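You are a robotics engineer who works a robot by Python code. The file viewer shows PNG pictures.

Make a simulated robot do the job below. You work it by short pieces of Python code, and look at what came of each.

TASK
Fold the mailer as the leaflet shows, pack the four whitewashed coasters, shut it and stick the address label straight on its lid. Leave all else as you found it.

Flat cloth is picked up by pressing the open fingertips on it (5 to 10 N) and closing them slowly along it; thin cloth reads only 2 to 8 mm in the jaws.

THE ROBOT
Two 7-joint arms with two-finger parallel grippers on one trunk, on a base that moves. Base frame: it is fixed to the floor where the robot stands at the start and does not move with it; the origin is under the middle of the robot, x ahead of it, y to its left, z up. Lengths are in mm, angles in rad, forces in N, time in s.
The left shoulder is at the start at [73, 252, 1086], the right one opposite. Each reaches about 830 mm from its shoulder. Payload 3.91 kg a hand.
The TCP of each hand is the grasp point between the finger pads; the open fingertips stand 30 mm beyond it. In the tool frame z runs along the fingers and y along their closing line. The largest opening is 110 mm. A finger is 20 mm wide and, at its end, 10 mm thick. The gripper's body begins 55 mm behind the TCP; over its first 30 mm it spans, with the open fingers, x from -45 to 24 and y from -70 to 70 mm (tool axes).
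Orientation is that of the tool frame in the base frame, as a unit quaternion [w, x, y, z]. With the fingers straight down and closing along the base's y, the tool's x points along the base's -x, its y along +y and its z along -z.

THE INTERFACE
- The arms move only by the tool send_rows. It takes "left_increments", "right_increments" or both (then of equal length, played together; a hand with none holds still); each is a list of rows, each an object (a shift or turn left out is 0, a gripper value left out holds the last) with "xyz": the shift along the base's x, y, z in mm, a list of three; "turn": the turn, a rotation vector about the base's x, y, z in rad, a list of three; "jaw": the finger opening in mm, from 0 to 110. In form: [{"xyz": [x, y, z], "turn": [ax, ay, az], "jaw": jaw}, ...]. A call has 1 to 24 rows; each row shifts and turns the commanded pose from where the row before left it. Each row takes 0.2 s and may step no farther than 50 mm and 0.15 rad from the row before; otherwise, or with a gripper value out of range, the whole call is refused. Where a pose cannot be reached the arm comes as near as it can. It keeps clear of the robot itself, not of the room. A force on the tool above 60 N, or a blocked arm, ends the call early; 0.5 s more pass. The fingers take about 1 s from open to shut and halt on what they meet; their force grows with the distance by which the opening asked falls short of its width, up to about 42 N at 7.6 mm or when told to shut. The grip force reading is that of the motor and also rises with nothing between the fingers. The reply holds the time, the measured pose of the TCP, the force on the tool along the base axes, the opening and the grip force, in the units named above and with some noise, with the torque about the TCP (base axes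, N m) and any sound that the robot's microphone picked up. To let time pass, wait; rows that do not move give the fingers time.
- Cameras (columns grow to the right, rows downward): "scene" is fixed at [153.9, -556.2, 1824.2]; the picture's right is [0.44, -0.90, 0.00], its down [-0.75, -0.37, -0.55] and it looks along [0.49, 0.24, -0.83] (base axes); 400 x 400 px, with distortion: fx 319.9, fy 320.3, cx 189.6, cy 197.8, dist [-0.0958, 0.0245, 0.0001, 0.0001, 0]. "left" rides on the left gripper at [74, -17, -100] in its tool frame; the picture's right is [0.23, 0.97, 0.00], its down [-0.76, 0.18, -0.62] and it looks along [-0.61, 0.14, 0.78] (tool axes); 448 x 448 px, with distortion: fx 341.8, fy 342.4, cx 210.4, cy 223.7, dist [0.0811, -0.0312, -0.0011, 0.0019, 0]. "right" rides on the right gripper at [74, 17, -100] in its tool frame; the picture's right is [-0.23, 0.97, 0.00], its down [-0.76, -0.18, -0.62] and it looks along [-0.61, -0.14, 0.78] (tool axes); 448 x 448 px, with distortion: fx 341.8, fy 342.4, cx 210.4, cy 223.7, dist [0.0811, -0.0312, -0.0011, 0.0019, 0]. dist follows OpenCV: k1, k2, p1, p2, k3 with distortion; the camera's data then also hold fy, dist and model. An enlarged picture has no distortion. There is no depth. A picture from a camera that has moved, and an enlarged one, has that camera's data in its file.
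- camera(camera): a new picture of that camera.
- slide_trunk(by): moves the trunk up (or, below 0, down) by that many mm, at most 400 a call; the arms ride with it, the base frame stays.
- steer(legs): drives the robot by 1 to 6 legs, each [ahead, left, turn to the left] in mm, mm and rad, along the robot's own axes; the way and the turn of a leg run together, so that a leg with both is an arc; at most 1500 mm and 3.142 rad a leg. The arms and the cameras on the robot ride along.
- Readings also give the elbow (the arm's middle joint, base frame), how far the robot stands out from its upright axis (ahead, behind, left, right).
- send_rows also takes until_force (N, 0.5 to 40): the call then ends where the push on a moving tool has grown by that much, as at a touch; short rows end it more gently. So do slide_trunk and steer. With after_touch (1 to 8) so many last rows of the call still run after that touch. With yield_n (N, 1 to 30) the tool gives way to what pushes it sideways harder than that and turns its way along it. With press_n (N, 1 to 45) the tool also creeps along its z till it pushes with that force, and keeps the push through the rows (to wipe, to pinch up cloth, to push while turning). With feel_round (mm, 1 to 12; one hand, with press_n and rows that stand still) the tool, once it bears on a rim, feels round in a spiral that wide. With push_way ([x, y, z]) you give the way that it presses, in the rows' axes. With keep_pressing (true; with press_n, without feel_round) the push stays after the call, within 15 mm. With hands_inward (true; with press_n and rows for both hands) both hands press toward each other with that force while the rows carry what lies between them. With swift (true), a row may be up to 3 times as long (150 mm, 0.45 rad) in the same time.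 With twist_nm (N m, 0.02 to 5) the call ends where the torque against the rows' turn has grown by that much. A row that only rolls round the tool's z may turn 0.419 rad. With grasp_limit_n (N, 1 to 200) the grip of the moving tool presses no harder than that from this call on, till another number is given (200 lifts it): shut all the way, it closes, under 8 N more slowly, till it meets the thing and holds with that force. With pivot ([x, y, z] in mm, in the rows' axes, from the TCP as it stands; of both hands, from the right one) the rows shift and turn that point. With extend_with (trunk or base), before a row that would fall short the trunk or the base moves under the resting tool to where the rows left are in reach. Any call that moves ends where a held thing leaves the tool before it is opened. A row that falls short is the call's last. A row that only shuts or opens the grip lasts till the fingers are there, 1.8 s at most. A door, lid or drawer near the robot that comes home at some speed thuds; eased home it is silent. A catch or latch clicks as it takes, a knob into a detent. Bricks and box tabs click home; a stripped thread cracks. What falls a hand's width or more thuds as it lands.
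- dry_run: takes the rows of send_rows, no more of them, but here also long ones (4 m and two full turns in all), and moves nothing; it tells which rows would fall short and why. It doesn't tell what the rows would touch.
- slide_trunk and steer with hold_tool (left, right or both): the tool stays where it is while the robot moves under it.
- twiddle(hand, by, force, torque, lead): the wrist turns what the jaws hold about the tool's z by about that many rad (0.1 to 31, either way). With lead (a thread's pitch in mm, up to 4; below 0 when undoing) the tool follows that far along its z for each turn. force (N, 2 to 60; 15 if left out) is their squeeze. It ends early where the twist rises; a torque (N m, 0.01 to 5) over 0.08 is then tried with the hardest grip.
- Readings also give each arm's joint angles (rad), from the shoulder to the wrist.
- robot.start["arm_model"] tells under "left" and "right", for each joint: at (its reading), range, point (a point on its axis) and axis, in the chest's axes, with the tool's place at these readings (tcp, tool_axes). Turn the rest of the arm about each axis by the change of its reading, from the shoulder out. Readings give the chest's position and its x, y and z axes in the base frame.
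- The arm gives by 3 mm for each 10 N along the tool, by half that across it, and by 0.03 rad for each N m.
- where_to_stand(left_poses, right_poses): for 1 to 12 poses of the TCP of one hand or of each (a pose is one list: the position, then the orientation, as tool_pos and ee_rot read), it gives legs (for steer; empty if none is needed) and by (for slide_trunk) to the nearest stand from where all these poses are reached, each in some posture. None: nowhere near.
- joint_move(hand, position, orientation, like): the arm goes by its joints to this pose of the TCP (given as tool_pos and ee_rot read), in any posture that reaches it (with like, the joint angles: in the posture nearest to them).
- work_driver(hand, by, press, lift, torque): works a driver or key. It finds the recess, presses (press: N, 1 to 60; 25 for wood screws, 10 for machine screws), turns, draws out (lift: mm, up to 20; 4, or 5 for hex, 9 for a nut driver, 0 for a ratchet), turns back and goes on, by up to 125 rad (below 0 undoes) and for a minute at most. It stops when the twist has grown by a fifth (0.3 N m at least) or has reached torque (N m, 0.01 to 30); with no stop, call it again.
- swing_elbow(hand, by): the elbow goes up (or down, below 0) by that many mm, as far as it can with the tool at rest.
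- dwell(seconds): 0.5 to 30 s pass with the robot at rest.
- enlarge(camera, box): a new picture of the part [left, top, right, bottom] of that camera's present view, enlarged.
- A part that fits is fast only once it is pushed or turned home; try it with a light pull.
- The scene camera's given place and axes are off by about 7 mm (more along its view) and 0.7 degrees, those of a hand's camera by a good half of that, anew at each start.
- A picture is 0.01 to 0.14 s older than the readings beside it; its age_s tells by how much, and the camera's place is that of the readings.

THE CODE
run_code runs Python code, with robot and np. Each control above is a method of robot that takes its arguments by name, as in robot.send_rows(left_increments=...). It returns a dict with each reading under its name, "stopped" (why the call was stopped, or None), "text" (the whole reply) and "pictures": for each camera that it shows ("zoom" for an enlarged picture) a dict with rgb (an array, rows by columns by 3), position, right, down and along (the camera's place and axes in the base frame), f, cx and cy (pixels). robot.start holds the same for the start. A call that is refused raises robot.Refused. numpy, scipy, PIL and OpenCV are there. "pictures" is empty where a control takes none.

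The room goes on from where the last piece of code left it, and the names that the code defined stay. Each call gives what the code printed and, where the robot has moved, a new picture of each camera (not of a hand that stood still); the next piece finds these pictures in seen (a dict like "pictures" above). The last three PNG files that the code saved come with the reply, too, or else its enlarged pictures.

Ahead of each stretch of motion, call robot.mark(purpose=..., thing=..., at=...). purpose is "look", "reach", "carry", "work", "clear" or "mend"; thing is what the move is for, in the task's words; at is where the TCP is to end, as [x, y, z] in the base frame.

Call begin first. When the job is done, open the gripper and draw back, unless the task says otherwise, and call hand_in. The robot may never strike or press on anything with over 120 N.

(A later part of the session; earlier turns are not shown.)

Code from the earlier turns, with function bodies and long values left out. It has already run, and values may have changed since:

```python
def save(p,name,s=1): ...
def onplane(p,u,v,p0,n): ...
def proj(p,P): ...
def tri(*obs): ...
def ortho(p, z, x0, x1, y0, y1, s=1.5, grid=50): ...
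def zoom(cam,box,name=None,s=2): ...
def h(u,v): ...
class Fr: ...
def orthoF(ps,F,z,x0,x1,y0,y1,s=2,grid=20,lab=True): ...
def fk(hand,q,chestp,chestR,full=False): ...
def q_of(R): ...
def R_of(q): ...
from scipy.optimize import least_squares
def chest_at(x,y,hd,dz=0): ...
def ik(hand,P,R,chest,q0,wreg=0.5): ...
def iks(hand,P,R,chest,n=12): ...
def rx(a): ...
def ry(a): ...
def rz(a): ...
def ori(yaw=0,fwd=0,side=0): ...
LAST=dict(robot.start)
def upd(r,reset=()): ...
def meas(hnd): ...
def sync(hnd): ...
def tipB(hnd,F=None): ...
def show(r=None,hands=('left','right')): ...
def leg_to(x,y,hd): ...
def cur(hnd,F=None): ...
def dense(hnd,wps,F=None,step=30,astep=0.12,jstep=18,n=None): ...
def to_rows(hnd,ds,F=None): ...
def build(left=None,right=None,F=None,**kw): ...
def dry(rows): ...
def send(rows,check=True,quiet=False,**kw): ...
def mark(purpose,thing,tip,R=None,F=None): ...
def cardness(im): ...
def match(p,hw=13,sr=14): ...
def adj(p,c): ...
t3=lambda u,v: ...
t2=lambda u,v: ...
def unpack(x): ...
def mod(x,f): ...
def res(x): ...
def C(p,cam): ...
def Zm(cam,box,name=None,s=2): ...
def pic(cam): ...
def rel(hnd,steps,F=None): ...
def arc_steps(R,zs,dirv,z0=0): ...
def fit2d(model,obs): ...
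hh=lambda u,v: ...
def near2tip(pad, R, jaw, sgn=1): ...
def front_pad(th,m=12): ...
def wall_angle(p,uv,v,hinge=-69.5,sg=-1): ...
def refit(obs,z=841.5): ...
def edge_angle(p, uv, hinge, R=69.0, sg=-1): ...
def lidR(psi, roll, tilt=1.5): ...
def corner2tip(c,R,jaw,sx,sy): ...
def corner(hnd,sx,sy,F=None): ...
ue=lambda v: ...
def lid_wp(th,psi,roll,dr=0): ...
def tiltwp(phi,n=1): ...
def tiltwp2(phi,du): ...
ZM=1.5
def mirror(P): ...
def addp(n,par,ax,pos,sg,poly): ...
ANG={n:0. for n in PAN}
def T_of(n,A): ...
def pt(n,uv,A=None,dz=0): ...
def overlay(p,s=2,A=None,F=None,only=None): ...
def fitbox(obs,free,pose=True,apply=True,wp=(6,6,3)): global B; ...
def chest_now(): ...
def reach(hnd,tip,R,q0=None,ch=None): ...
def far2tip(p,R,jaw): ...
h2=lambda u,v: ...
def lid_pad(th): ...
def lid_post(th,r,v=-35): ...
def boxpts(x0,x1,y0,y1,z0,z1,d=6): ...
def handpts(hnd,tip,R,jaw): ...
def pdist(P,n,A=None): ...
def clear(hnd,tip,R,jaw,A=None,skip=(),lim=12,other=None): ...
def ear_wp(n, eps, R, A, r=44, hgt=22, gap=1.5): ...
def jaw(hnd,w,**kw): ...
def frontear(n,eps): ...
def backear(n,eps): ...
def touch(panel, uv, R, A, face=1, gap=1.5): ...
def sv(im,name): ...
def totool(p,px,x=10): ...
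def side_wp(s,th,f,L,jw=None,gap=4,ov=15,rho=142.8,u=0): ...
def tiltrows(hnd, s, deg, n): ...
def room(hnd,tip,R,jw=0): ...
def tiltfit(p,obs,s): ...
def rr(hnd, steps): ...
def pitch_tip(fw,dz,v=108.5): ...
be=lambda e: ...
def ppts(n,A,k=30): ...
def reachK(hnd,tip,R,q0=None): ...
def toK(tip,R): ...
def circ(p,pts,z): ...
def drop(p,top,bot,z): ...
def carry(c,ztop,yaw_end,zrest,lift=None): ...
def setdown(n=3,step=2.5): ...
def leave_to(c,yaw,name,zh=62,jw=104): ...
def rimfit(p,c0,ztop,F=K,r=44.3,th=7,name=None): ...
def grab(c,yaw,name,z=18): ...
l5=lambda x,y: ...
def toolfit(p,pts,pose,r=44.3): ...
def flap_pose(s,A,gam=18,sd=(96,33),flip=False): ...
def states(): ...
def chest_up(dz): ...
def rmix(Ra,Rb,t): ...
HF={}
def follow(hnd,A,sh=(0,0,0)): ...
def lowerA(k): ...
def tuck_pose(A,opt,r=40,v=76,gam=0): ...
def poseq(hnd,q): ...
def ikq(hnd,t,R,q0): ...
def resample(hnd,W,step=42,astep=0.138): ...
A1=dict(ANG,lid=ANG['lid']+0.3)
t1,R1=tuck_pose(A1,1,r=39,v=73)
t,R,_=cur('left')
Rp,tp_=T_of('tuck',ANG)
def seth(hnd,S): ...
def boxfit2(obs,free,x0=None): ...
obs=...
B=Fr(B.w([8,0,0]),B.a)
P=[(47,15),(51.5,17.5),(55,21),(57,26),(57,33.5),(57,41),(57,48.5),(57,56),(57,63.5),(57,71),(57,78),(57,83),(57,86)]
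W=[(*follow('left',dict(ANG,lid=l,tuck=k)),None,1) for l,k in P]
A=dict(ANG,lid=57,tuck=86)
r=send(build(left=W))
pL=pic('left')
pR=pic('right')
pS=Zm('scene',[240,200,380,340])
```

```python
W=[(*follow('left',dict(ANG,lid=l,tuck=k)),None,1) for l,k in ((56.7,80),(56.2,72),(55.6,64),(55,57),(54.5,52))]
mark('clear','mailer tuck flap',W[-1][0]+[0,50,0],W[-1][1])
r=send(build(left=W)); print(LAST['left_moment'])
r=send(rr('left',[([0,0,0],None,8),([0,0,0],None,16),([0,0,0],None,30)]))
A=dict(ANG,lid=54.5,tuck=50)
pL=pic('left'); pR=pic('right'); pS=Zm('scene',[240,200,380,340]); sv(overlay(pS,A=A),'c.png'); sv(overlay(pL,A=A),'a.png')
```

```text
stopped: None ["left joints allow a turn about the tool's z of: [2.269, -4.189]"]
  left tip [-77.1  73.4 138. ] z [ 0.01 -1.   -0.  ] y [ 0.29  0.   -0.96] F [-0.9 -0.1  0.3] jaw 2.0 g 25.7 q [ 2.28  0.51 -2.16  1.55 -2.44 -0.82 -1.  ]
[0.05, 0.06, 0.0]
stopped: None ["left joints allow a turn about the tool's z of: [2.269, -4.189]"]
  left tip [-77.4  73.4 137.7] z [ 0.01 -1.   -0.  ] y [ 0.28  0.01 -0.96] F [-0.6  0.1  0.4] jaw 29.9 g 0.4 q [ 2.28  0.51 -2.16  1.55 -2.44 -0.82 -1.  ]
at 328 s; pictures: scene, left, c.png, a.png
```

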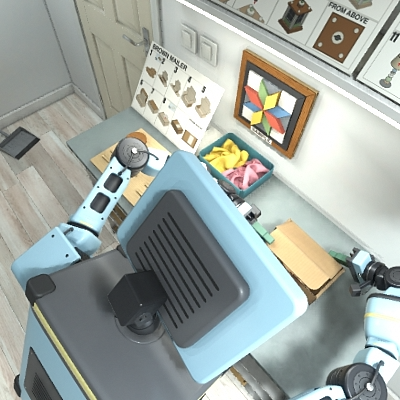

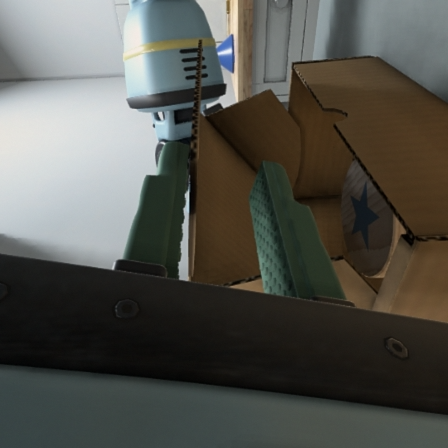

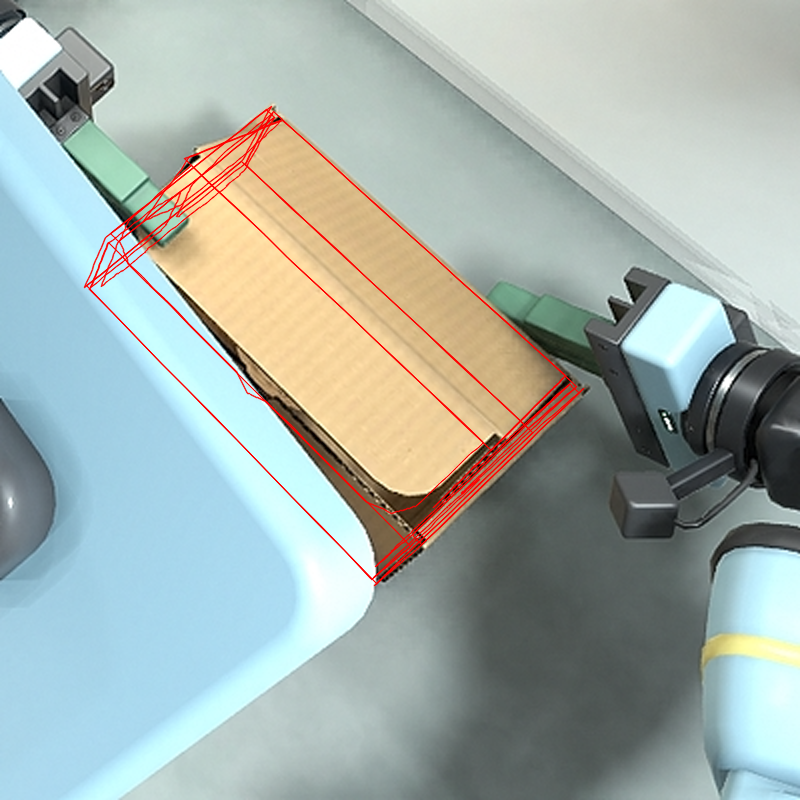

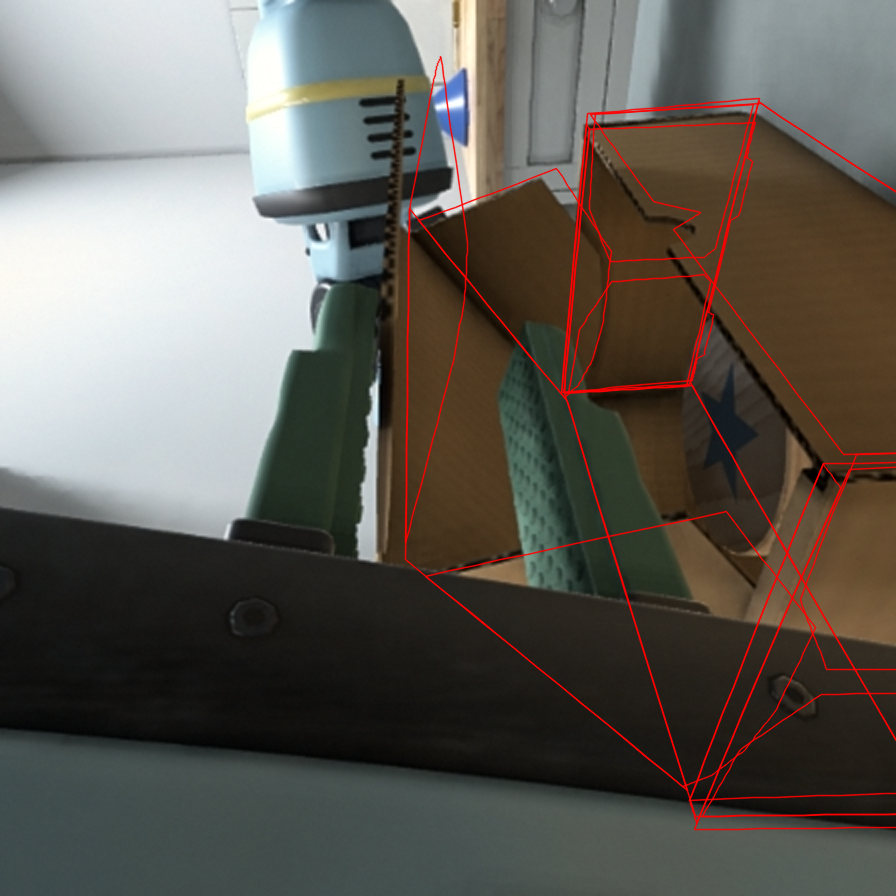

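```python
t0,R0_,_=cur('left')
W=[(t0+[-3,8,9],R0_,None,1),(t0+[-5,28,13],R0_,None,1),(t0+[-14,48,17],R0_,None,1)]
mark('clear','mailer tuck flap',W[-1][0],R0_)
r=send(build(left=W))
pL=pic('left'); pR=pic('right'); pS=Zm('scene',[240,200,380,340]); sv(overlay(pS,A=A),'c.png'); sv(overlay(pL,A=A),'a.png')
```

```text
stopped: None ["left joints allow a turn about the tool's z of: [2.269, -4.189]"]
  left tip [-89.8 122.4 153.1] z [ 0.01 -1.   -0.  ] y [ 0.29  0.01 -0.96] F [ 0.8 -0.1  0.5] jaw 29.9 g 0.1 q [ 2.35  0.64 -2.2   1.63 -2.49 -0.86 -0.96]
at 329 s; pictures: scene, left, c.png, a.png
```

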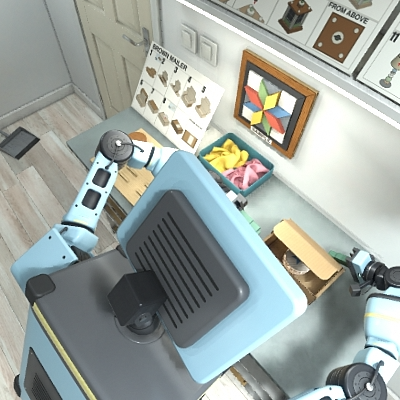

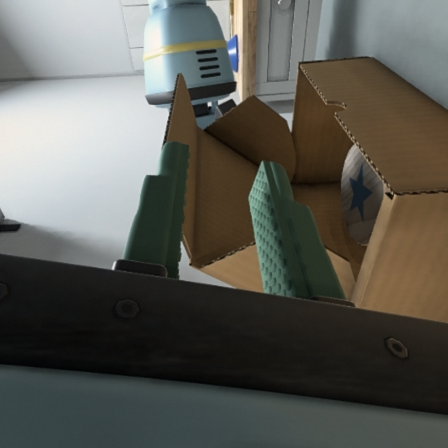

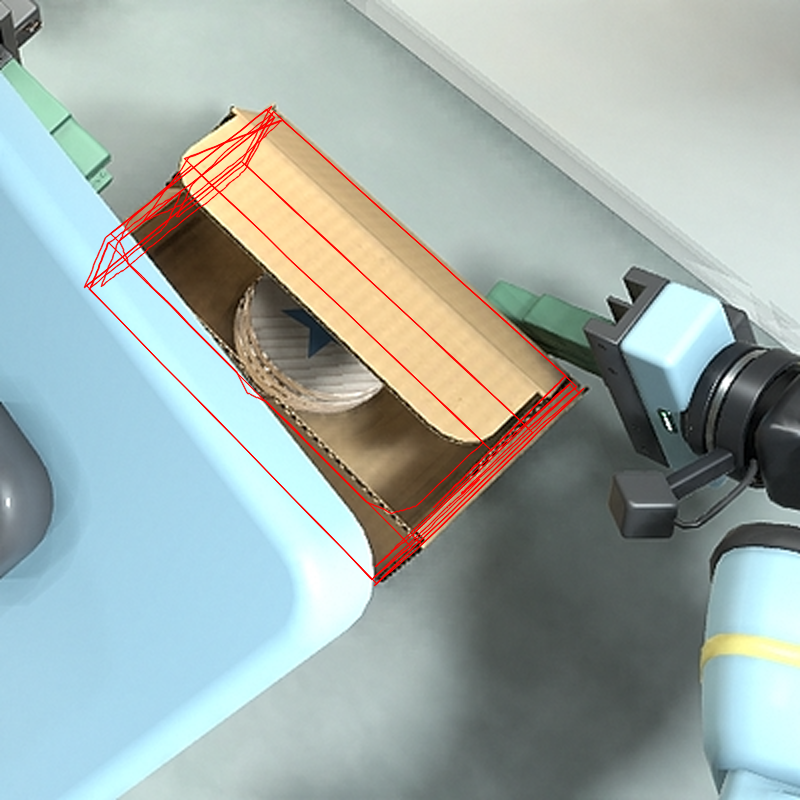

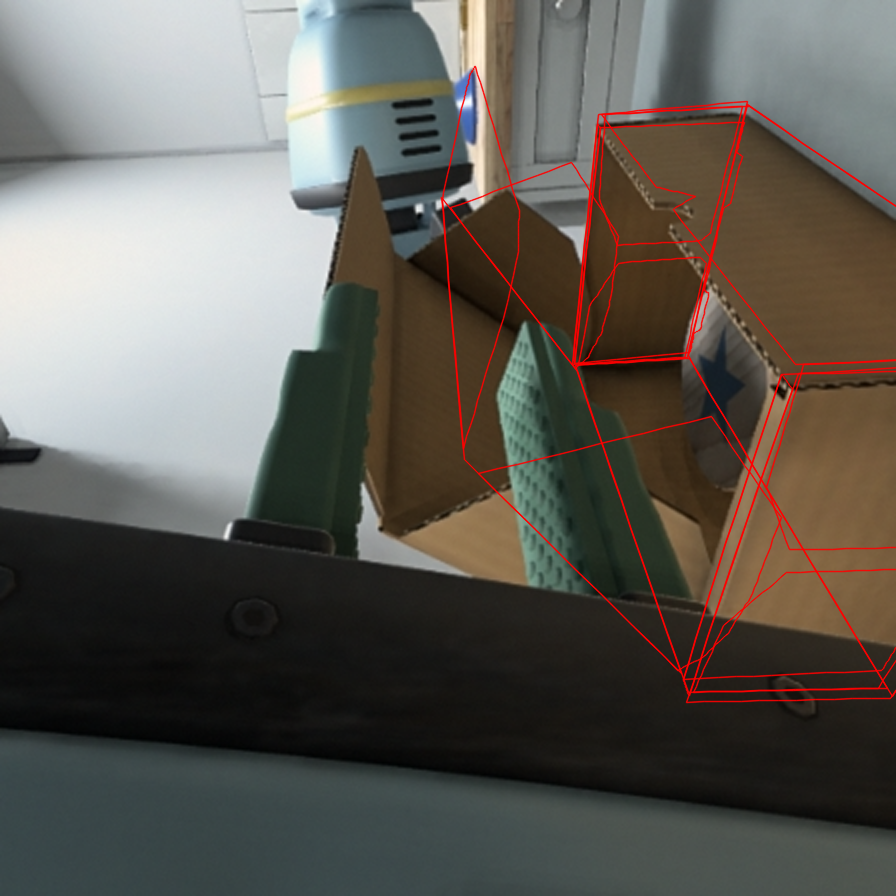

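```python
ANG.update(lid=37,tuck=45)
obs=[('outR',(70.8,-183.3),pS,hh(586,389)),('outL',(70.8,183.3),pS,hh(274,106)),('front',(-138.8,-110.5),pS,hh(417,540)),('lid',(273.4,-103),pS,hh(543,397)),('lid',(273.4,103),pS,hh(232,108)),('tuck',(336.3,-81),pS,hh(451,438)),('outR',(-70.8,-113.6),pS,hh(378,584)),
('outR',(-70.8,-183.3),pL,hh(597,125)),('outR',(-70.8,-113.6),pL,hh(745,113)),('dustR',(245.5,-162.5),pL,hh(507,190)),('dustR',(197.5,-162.5),pL,hh(571,238)),('tuck',(336.3,-81),pL,hh(357,147)),('lid',(273.4,103),pL,hh(381,530)),('outL',(-70.8,183.3),pL,hh(795,387)),('front',(-138.8,11),pL,hh(672,229)),('front',(-138.8,-11),pL,hh(652,207)),('floor',(68,-105.8),pL,hh(686,361))]
fitbox(obs,['lid','tuck','back','front','dustR'],apply=False)
fitbox(obs,['lid','tuck','front'],apply=True)
print(cur('right')[0].round(1),LAST['right_contact_force']); sv(overlay(pL),'a.png'); sv(overlay(pR),'b.png')
```

```text
shift [ 3.3 -0.9  0. ] {'lid': np.float64(41.8), 'tuck': np.float64(37.2), 'back': np.float64(88.2), 'front': np.float64(91.3), 'dustR': np.float64(78.0)} res [[1.8, -2.0], [1.2, -1.2], [2.1, -0.4], [3.4, 1.1], [0.3, 0.6], [-5.0, -3.8], [1.3, -0.9], [0.3, -2.0], [0.1, -2.6], [-0.7, -1.4], [0.3, 1.4], [-0.9, -0.6], [1.4, 0.5], [-0.7, -1.0], [-1.3, -0.7], [0.1, -1.1], [3.4, 2.1]]
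shift [ 3.2 -1.  -0. ] {'lid': np.float64(39.1), 'tuck': np.float64(39.1), 'front': np.float64(91.4)} res [[1.8, -1.7], [1.3, -1.1], [2.1, -0.3], [3.7, 1.0], [0.4, 0.2], [-5.3, -3.4], [1.1, -0.7], [0.3, -2.3], [0.2, -2.9], [-0.6, -0.0], [2.0, 2.8], [-1.5, -1.5], [-0.1, 0.2], [-0.7, -1.1], [-1.4, -0.7], [0.1, -1.1], [3.4, 1.8]]
[ 79.7 -47.6  56.2] [-0.5, 0.2, -0.2]
at 329 s; pictures: a.png, b.png
```

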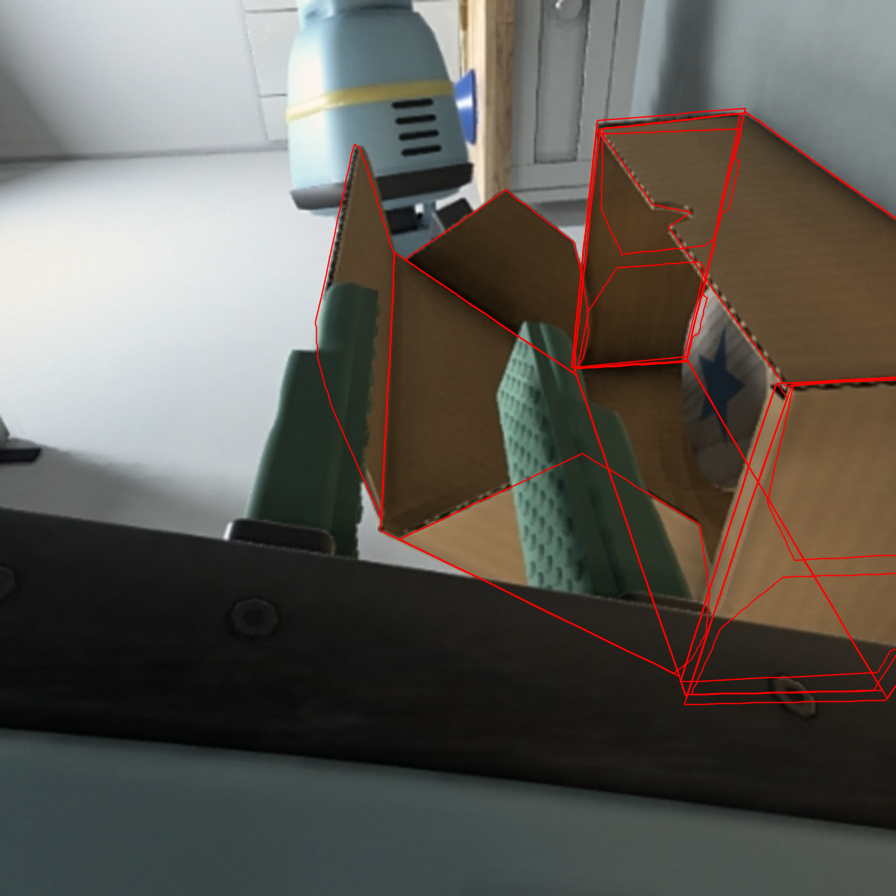

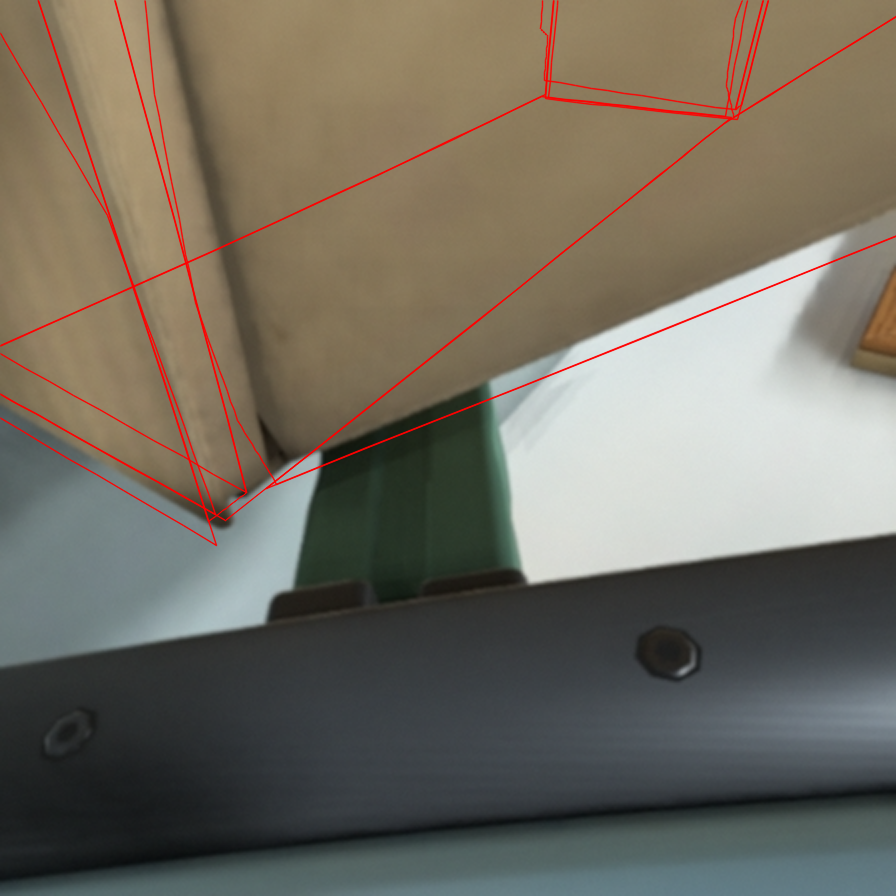

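```python
RP=ori(0,28,-6)
def push_tip(l,k,v=-48,R=RP,r0=53,rho=3):
    A=dict(ANG,lid=l,tuck=k); nout=-T_of('tuck',A)[0][:,2]
    fx=R[:,0]@nout   # >0: the front corner is the farther one
    sx=1 if fx<0 else -1
    ang=np.arcsin(np.clip(fx,-1,1)); r=(r0 if sx>0 else r0-14)-rho*ang
    c=pt('tuck',(273.4+r,v),A)+nout*(1.4+rho)
    y=-7*np.sign(R[:,1]@nout) if abs(R[:,1]@nout)>.02 else 0
    return c-sx*7*R[:,0]-y*R[:,1]*np.array([1,0,1])+rho*R[:,2],A
PP=[(39.1,39.1),(44,46),(50,54),(54,62),(55,72),(55,84),(55,96),(56,106),(58,110),(62,110),(66,108),(69,106)]
q=np.array([2.3,0,-1.7,1.5,-1.9,1.5,-1.3]); oR=('right',)+cur('right')
for l,k in PP:
    t,A=push_tip(l,k); q,e,m=reach('left',t,RP,q); print(l,k,t.round(1),'edge',pt('tuck',(336.3,0),A).round(1)[[0,2]],e,m,clear('left',t,RP,0,A,other=oR,lim=8))
print(q,LAST['left_joint angles'])
```

```text
39.1 39.1 [-61.3 -47.9 192. ] edge [-77.5 187.9] 0.0 0.25 ['fing-tuck:0']
44 46 [-71.4 -47.9 173.2] edge [-87.5 167.4] 0.0 0.26 ['fing-tuck:0']
50 54 [-79.8 -47.9 149.7] edge [-95.3 141.8] 0.0 0.27 ['fing-tuck:0']
54 62 [-82.1 -47.9 131.6] edge [-96.6 122. ] 0.0 0.28 ['fing-tuck:1']
55 72 [-79.6 -48.6 122.8] edge [-91.6 109.8] 0.0 0.27 ['fing-tuck:1']
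55 84 [-74.4 -48.6 116.8] edge [-82.7 100.2] 0.0 0.27 ['fing-tuck:0']
55 96 [-68.1 -48.6 112. ] edge [-71.9  92.6] 0.0 0.27 ['fing-tuck:0']
56 106 [-63.  -48.6 107. ] edge [-62.2  85.9] 0.0 0.26 ['fing-tuck:0']
58 110 [-62.  -48.6 101.9] edge [-58.4  80.2] 0.0 0.26 ['fing-tuck:0']
62 110 [-64.2 -48.6  92.5] edge [-58.8  71.3] 0.0 0.26 ['fing-tuck:0']
66 108 [-67.1 -48.6  83.8] edge [-60.8  62.5] 0.0 0.27 ['fing-tuck:0']
69 106 [-69.2 -48.6  77.1] edge [-62.4  55.9] 0.0 0.27 ['fing-front:5', 'fing-tuck:0']
[ 2.25 -0.13 -1.65  1.39 -1.9   1.35 -1.6 ] [2.346, 0.641, -2.203, 1.634, -2.487, -0.86, -0.958]
at 329 s; pictures: none, as the robot has not moved
```

```python
def jpath(hnd,path,fr,cnt,Rend,qseed,jaws=None):
    qa=np.array(LAST[hnd+'_joint angles']); t0,R0_,j0=cur(hnd); qb,e,m=ikq(hnd,np.array(path[-1],float),Rend,qseed); assert e<1
    Rc=poseq(hnd,qa)[1].T@R0_; path=[t0]+[np.array(p,float) for p in path]; fr=[0]+list(fr); js=[j0]+list(jaws or [j0]*len(cnt)); W=[]
    for i,n in enumerate(cnt):
        for k in range(1,n+1):
            f=fr[i]+(fr[i+1]-fr[i])*k/n
            W.append((path[i]+(path[i+1]-path[i])*k/n,poseq(hnd,qa+(qb-qa)*f)[1]@rmix(Rc,np.eye(3),f),js[i]+(js[i+1]-js[i])*k/n,1))
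    return W
tpre=push_tip(39.1,39.1)[0]+[-2,0,9]
W=jpath('left',[[-98,120,195],[-88,50,222],[-68,-35,214],tpre],[.25,.62,.95,1],[4,6,6,2],RP,[2.4,-.1,-1.7,1.4,-1.8,1.6,-1.5],[12,0,0,0])
W=resample('left',W,step=25); print(len(W),[clear('left',*a[:3],other=oR) for a in W],[a[2] for a in W])
rows=build(left=W); print(dry(rows))
mark('reach','mailer tuck flap',tpre,RP)
r=send(rows)
pL=pic('left'); sv(overlay(pL),'a.png')
```

```text
13 [[], [], [], [], [], [], [], [], [], [], [], [], ['fing-tuck:8']] [np.float64(25.1), np.float64(20.0), np.float64(14.6), np.float64(10.6), np.float64(7.9), np.float64(5.1), np.float64(2.3), np.float64(0.0), np.float64(0.0), np.float64(0.0), np.float64(0.0), np.float64(0.0), np.float64(0.0)]
(13, 'every row is in reach')
stopped: None ["left joints allow a turn about the tool's z of: [1.222, -4.712]"]
  left tip [-62.3 -47.2 201.8] z [ 0.47 -0.1  -0.88] y [ 0.01  0.99 -0.11] F [ 0.   0.1 -0.7] jaw 0.2 g 12.9 q [ 2.52 -0.15 -1.61  1.24 -1.61  1.4  -1.76]
at 332 s; pictures: scene, left, a.png
```

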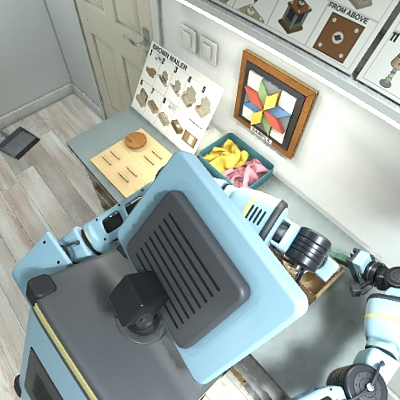

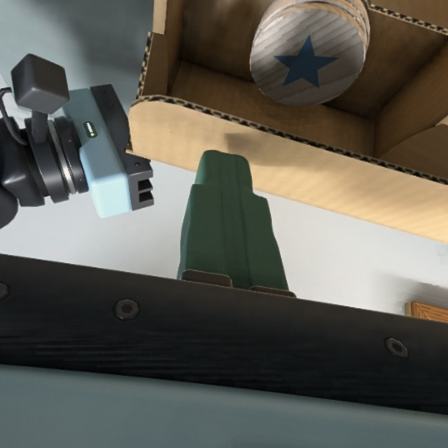

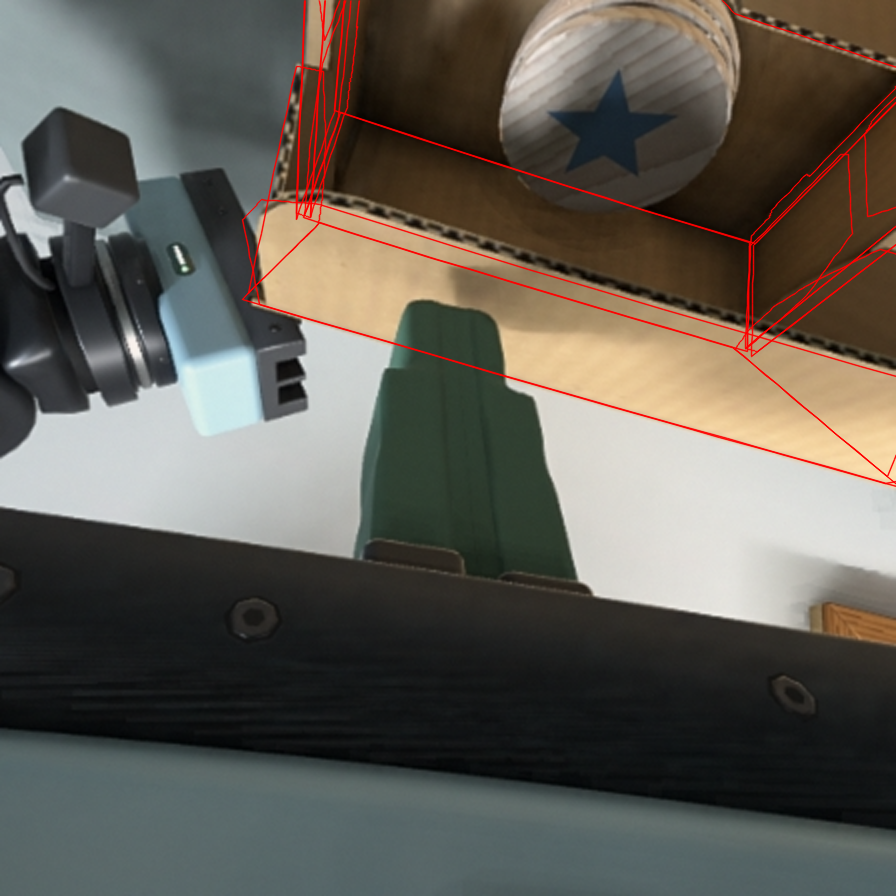

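```python
P1=[(39.6,39.6),(43,44.5),(47,50),(51,56),(54,63),(55,72),(55,84),(55,95),(55.5,103),(56.5,108)]
W=[(push_tip(l,k)[0],RP,0,1) for l,k in P1]
mark('work','mailer tuck flap',W[-1][0],RP)
r=send(build(left=W)); show(None,('right',)); print(W[-1][0].round(1))
A=dict(ANG,lid=56.5,tuck=108)
pL=pic('left'); pR=pic('right'); sv(overlay(pL,A=A),'a.png'); sv(overlay(pR,A=A),'b.png'); pS=Zm('scene',[270,225,360,315]); sv(overlay(pS,A=A),'c.png')
```

```text
stopped: None ["left joints allow a turn about the tool's z of: [1.396, -4.887]"]
  left tip [-64.  -50.6 109.1] z [ 0.47 -0.09 -0.88] y [ 0.    0.99 -0.11] F [-3.6 -1.6  4.1] jaw 0.2 g 13.1 q [ 2.4  -0.15 -1.74  1.35 -1.72  1.27 -1.62]
  right tip [ 80.7 -49.4  56.2] z [ 0.01  0.82 -0.57] y [-0.21  0.56  0.8 ] F [ 2.7  0.9 -0.3] jaw 0.2 g 1.7 q [ 1.98  0.5  -1.51  0.74  2.45 -1.26 -0.1 ]
[-62.2 -48.6 105.5]
at 334 s; pictures: scene, left, a.png, b.png, c.png
```

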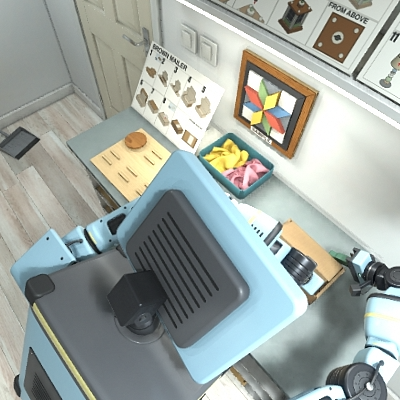

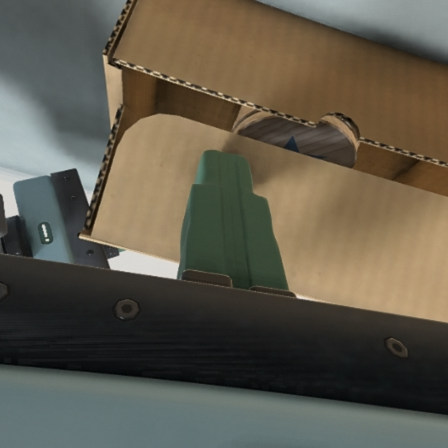

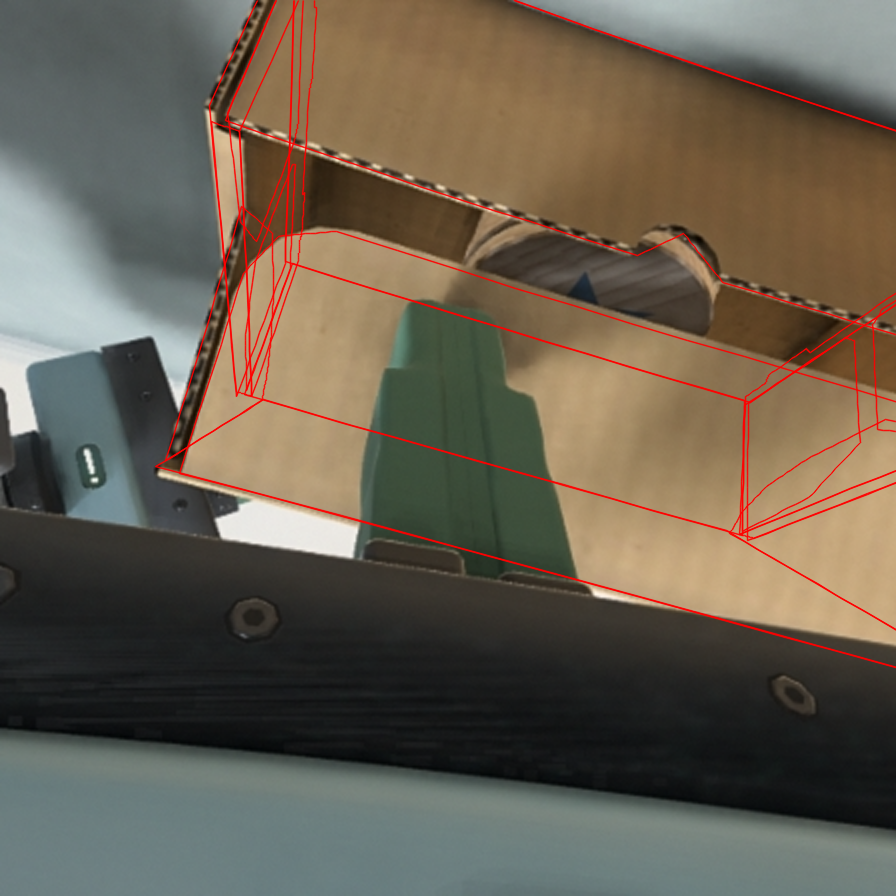

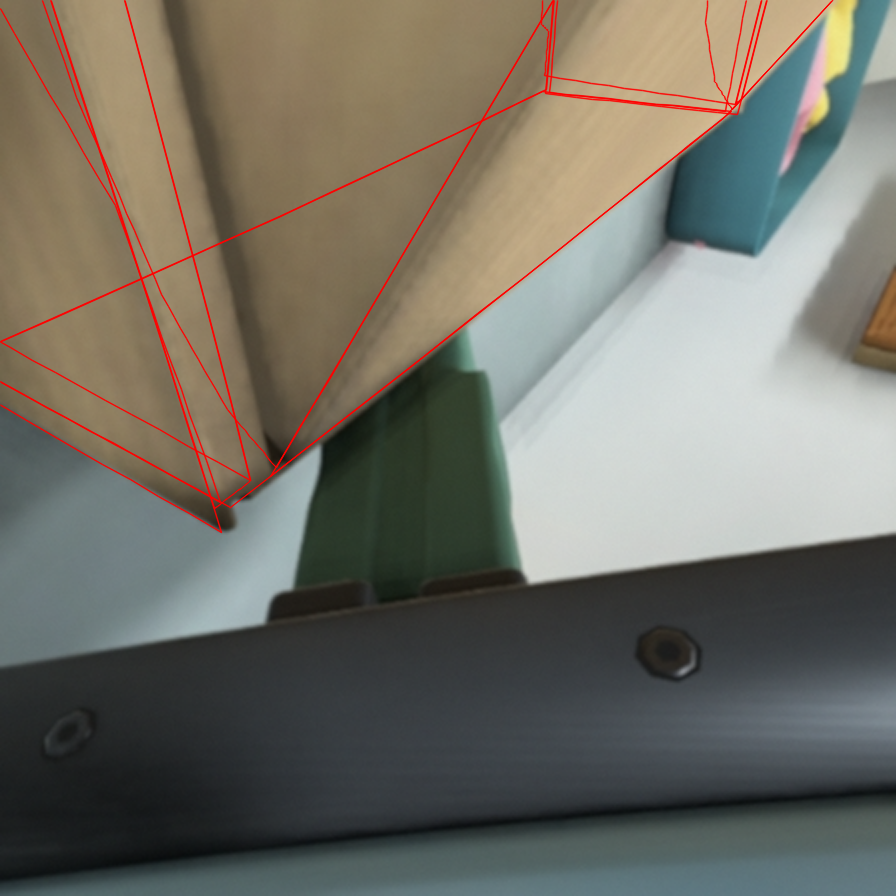

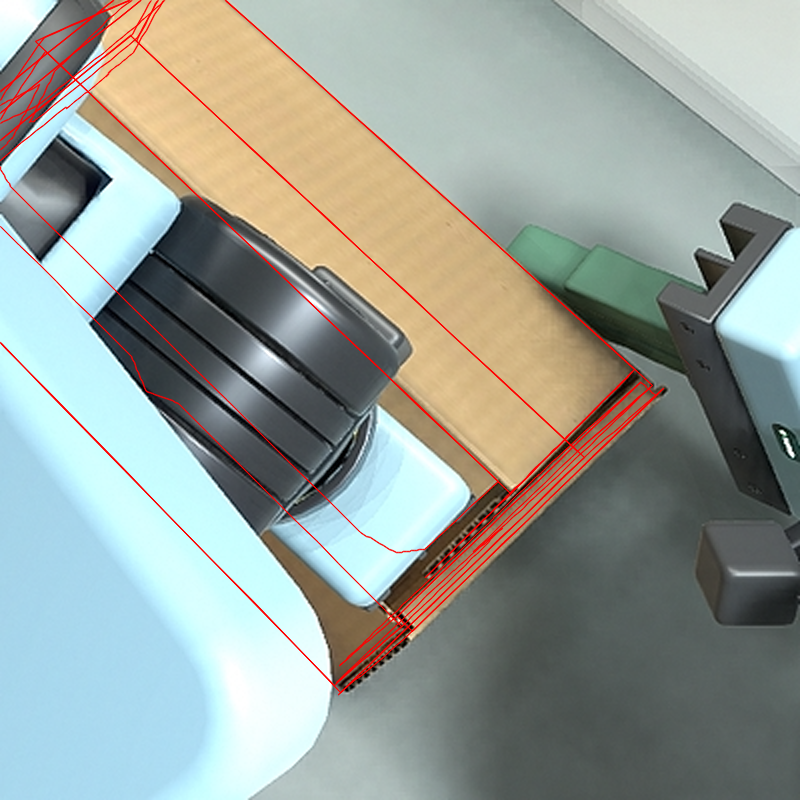

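```python
base=push_tip(56.5,108)[0]; pts=[push_tip(l,k)[0]+[du_,0,0] for l,k,du_ in ((58.5,111,1.5),(61.5,111,1.5),(64.5,110,1),(67.5,108,0.5),(69.5,106,0))]
steps=np.diff(np.vstack([base]+pts),axis=0); print(steps.round(1))
mark('work','mailer tuck flap',pts[-1],RP)
r=send(rel('left',steps)); show(None,('right',))
A=dict(ANG,lid=69,tuck=104)
pL=pic('left'); pR=pic('right'); sv(overlay(pL,A=A),'a.png'); pS=Zm('scene',[270,225,360,315]); sv(overlay(pS,A=A),'c.png')
```

```text
[[ 2.   0.  -5.6]
 [-1.7 -0.  -6.5]
 [-2.5  0.  -6.5]
 [-2.8  0.  -6.6]
 [-2.2  0.  -4.4]]
stopped: None ["left joints allow a turn about the tool's z of: [1.396, -5.061]"]
  left tip [-70.1 -49.   77.2] z [ 0.47 -0.09 -0.88] y [-0.    0.99 -0.1 ] F [0.  0.2 0. ] jaw 0.2 g 12.8 q [ 2.36 -0.15 -1.78  1.39 -1.78  1.24 -1.56]
  right tip [ 80.2 -47.8  57.1] z [ 0.    0.82 -0.57] y [-0.2   0.56  0.8 ] F [0.3 1.2 0.7] jaw 0.2 g 2.6 q [ 1.98  0.5  -1.51  0.74  2.46 -1.27 -0.1 ]
at 336 s; pictures: scene, left, a.png, c.png
```

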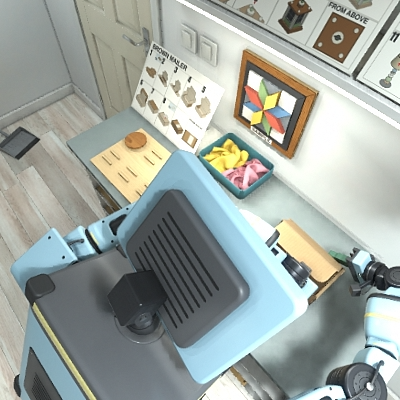

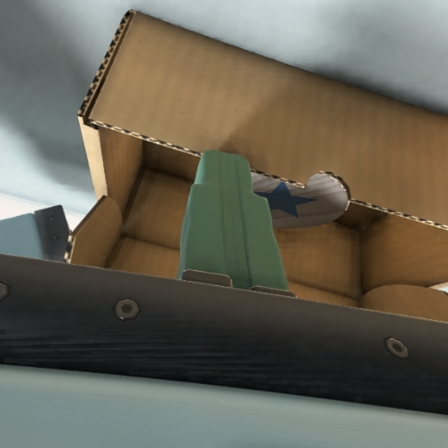

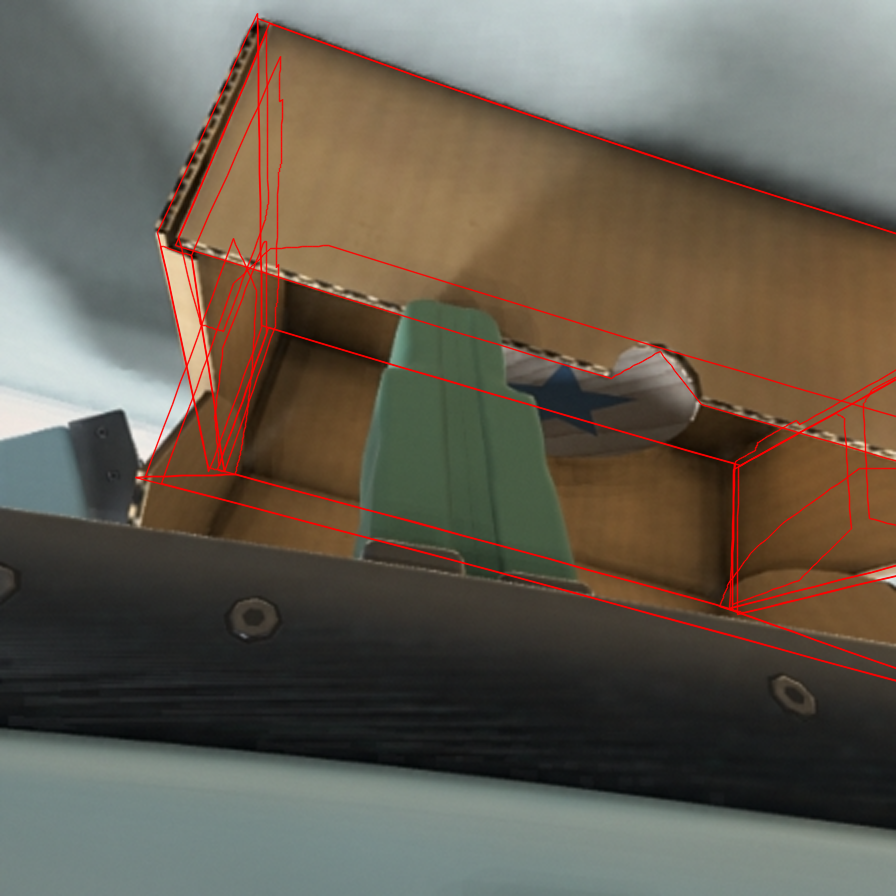

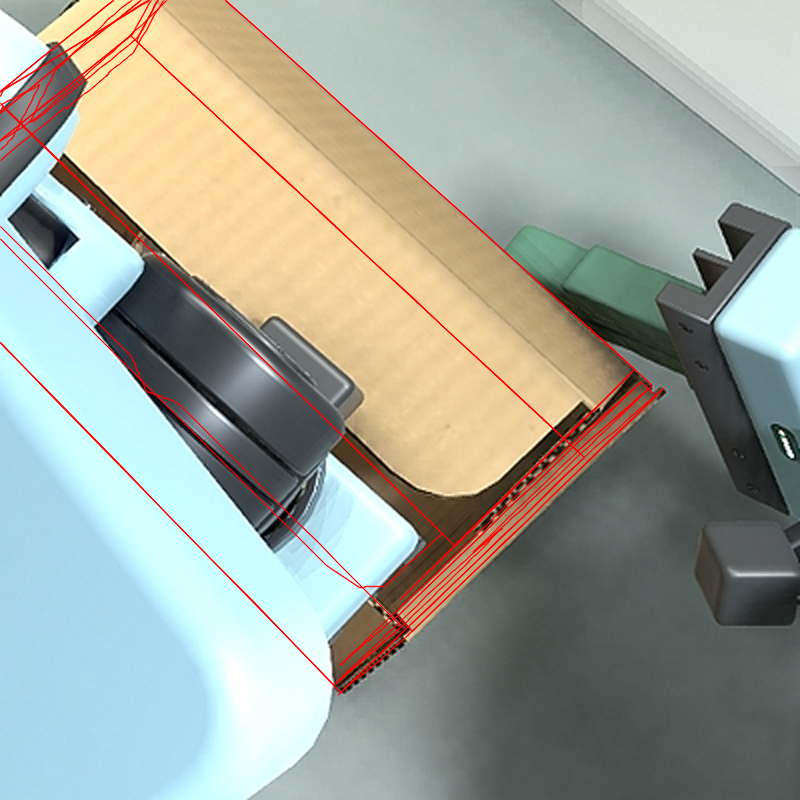

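```python
ANG.update(lid=42,tuck=50)
obs=[('outR',(70.8,-183.3),pS,hh(662,391)),('front',(-138.8,-110.5),pS,hh(407,628)),('lid',(273.4,-103),pS,hh(601,409)),('tuck',(336.3,-81),pS,hh(410,485)),('tuck',(320,-98),pS,hh(494,485)),('outR',(-70.8,-113.6),pS,hh(343,691)),('dustR',(245.5,-162.5),pS,hh(480,528)),
('outR',(-70.8,-183.3),pL,hh(163,231)),('outR',(-70.8,-113.6),pL,hh(259,20)),('front',(-138.8,11),pL,hh(698,401)),('front',(-138.8,-11),pL,hh(608,374)),('dustR',(197.5,-162.5),pL,hh(207,397)),('floor',(68,105.8),pL,hh(728,458))]
fitbox(obs,['lid','tuck','front'],apply=True)
print(clear('left',*cur('left')), pt('tuck',(336.3,0)).round(1), pt('lid',(273.4,0)).round(1))
sv(overlay(pR),'b.png'); sv(overlay(pS),'c.png')
```

```text
shift [ 0.2 -0.   0.3] {'lid': np.float64(39.4), 'tuck': np.float64(54.0), 'front': np.float64(91.3)} res [[0.8, -1.8], [-1.1, -0.6], [0.5, -0.1], [0.9, -1.2], [-0.8, 1.9], [-0.9, 1.1], [0.3, 0.2], [-1.6, 0.8], [-0.9, -1.2], [0.5, 0.8], [0.4, 1.0], [1.1, 0.2], [-0.1, 0.9]]
['fing-front:6', 'body-tuck:8'] [-79.3   0.  170.8] [-16.5   0.  174.6]
at 336 s; pictures: b.png, c.png
```

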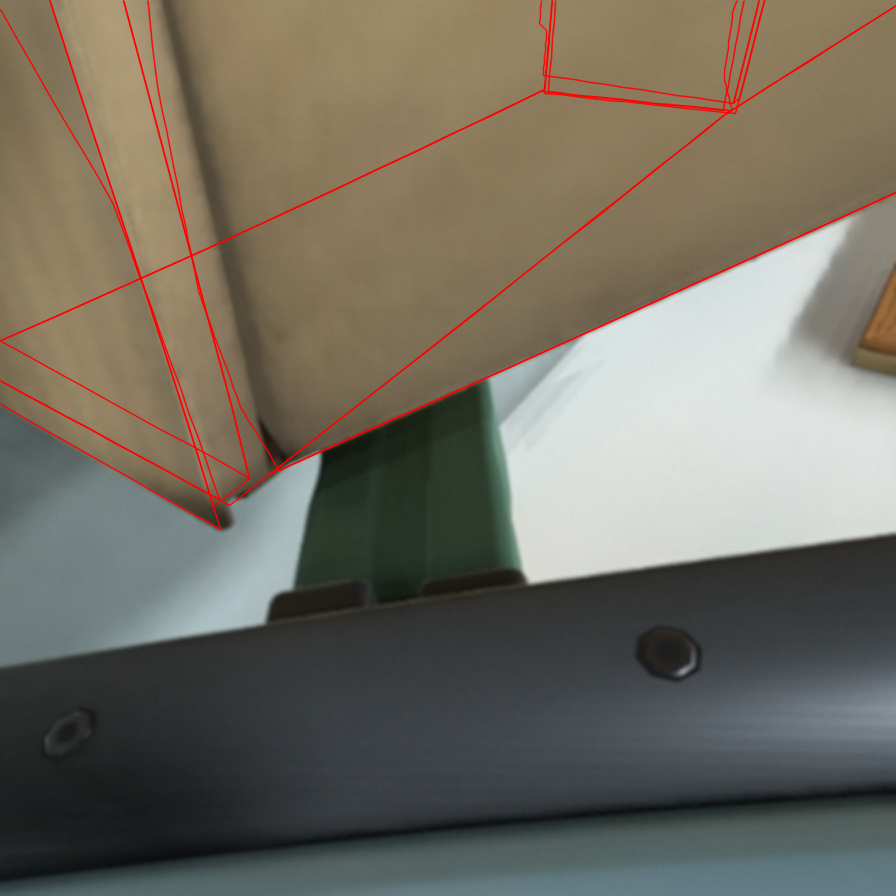

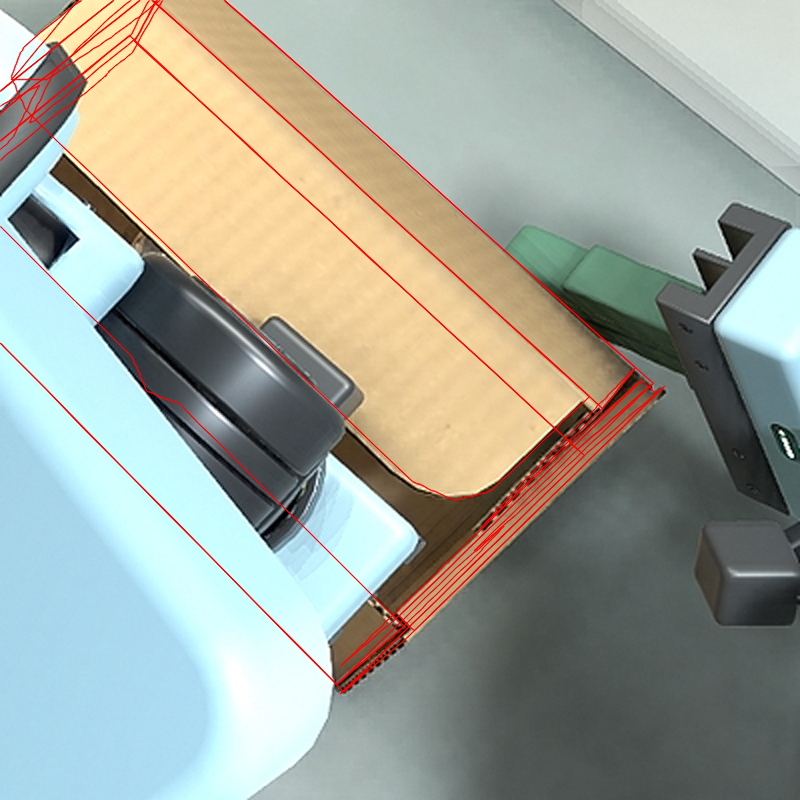

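```python
def straddle(l,k,jw,fwd=None,gap=1.0,v=-48,rt=40):
    A=dict(ANG,lid=l,tuck=k); c=pt('tuck',(273.4+rt,v),A,dz=-1.4); Rl_,tl_=T_of('lid',A)
    def rear(f):
        R=ori(90,f,0); p=c-R[:,1]*jw; q=Rl_.T@(p-tl_); return R,p,(ZM-1.4)-q[2],q[0]-138
    if fwd is None:
        from scipy.optimize import brentq
        fwd=brentq(lambda f:rear(f)[2]-gap,-20,60)
    R,p,g,s_=rear(fwd); return (c+p)/2,R,jw,A,round(fwd,1),round(g,1),round(s_,1)
SS=[(39.4,54,62,3),(43,57,62,4),(47,61,62,5),(51,67,62,6),(54,75,62,8),(55,85,62,10),(55,95,57,None),(55.5,104,52,None),(56.5,110,48.5,None),(59.5,111,48.5,None),(62.5,111,48.5,None),(65.5,110,48.5,None),(68,108.5,48.5,None)]
q=np.array(LAST['left_joint angles'])+[0,0,0,0,0,0,1.5]; oR=('right',)+cur('right')
for s_ in SS:
    t,R,jw,A,f,g,sl=straddle(*s_); q,e,m=reach('left',t,R,q); print(s_,t.round(1),f,g,sl,'edge',pt('tuck',(336.3,0),A).round(1)[[0,2]],e,m,clear('left',t,R,jw,A,other=oR,lim=8))
```

```text
(39.4, 54, 62, 3) [-25.5 -48.  175.3] 3 17.0 123.3 edge [-79.2 170.9] 24.0 0.0 ['fing-tuck:1']
(43, 57, 62, 4) [-31.6 -48.  165.6] 4 14.0 119.3 edge [-84.8 158.1] 17.6 0.0 ['fing-tuck:1']
(47, 61, 62, 5) [-37.1 -48.  154. ] 5 10.4 114.5 edge [-89.3 142.9] 11.5 0.0 ['fing-tuck:1']
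(51, 67, 62, 6) [-40.9 -48.  140.9] 6 6.2 108.5 edge [-91.3 125.7] 6.4 0.0 ['fing-lid:8', 'fing-tuck:1']
(54, 75, 62, 8) [-41.3 -48.  129.8] 8 3.4 102.5 edge [-88.9 110. ] 1.4 0.0 ['fing-lid:5', 'fing-tuck:1']
(55, 85, 62, 10) [-37.7 -48.  123.3] 10 2.7 96.4 edge [-81.8  99.5] 0.0 0.01 ['fing-lid:4', 'fing-tuck:1']
(55, 95, 57, None) [-34.9 -48.  120.1] 13.0 1.0 95.2 edge [-72.9  93.2] 0.0 0.04 ['fing-lid:2', 'fing-tuck:1']
(55.5, 104, 52, None) [-32.8 -48.  118. ] 18.5 1.0 95.8 edge [-64.1  87.8] 0.0 0.1 ['fing-lid:2', 'fing-tuck:1']
(56.5, 110, 48.5, None) [-31.8 -48.  115.7] 23.0 1.0 96.3 edge [-58.1  83.6] 0.0 0.13 ['fing-lid:2', 'fing-tuck:1']
(59.5, 111, 48.5, None) [-33.3 -48.  110. ] 25.6 1.0 95.3 edge [-57.5  76.7] 0.0 0.15 ['fing-lid:2', 'fing-tuck:1']
(62.5, 111, 48.5, None) [-35.2 -48.  104.5] 28.6 1.0 95.3 edge [-57.7  70. ] 0.0 0.17 ['fing-lid:2', 'fing-tuck:1']
(65.5, 110, 48.5, None) [-37.7 -48.   99.3] 32.0 1.0 96.3 edge [-58.6  63.4] 0.0 0.18 ['fing-lid:2', 'fing-tuck:1']
(68, 108.5, 48.5, None) [-40.1 -48.   94.9] 35.2 1.0 97.8 edge [-59.9  57.9] 0.0 0.19 ['fing-front:4', 'fing-lid:2', 'fing-tuck:1']
at 336 s; pictures: none, as the robot has not moved
```

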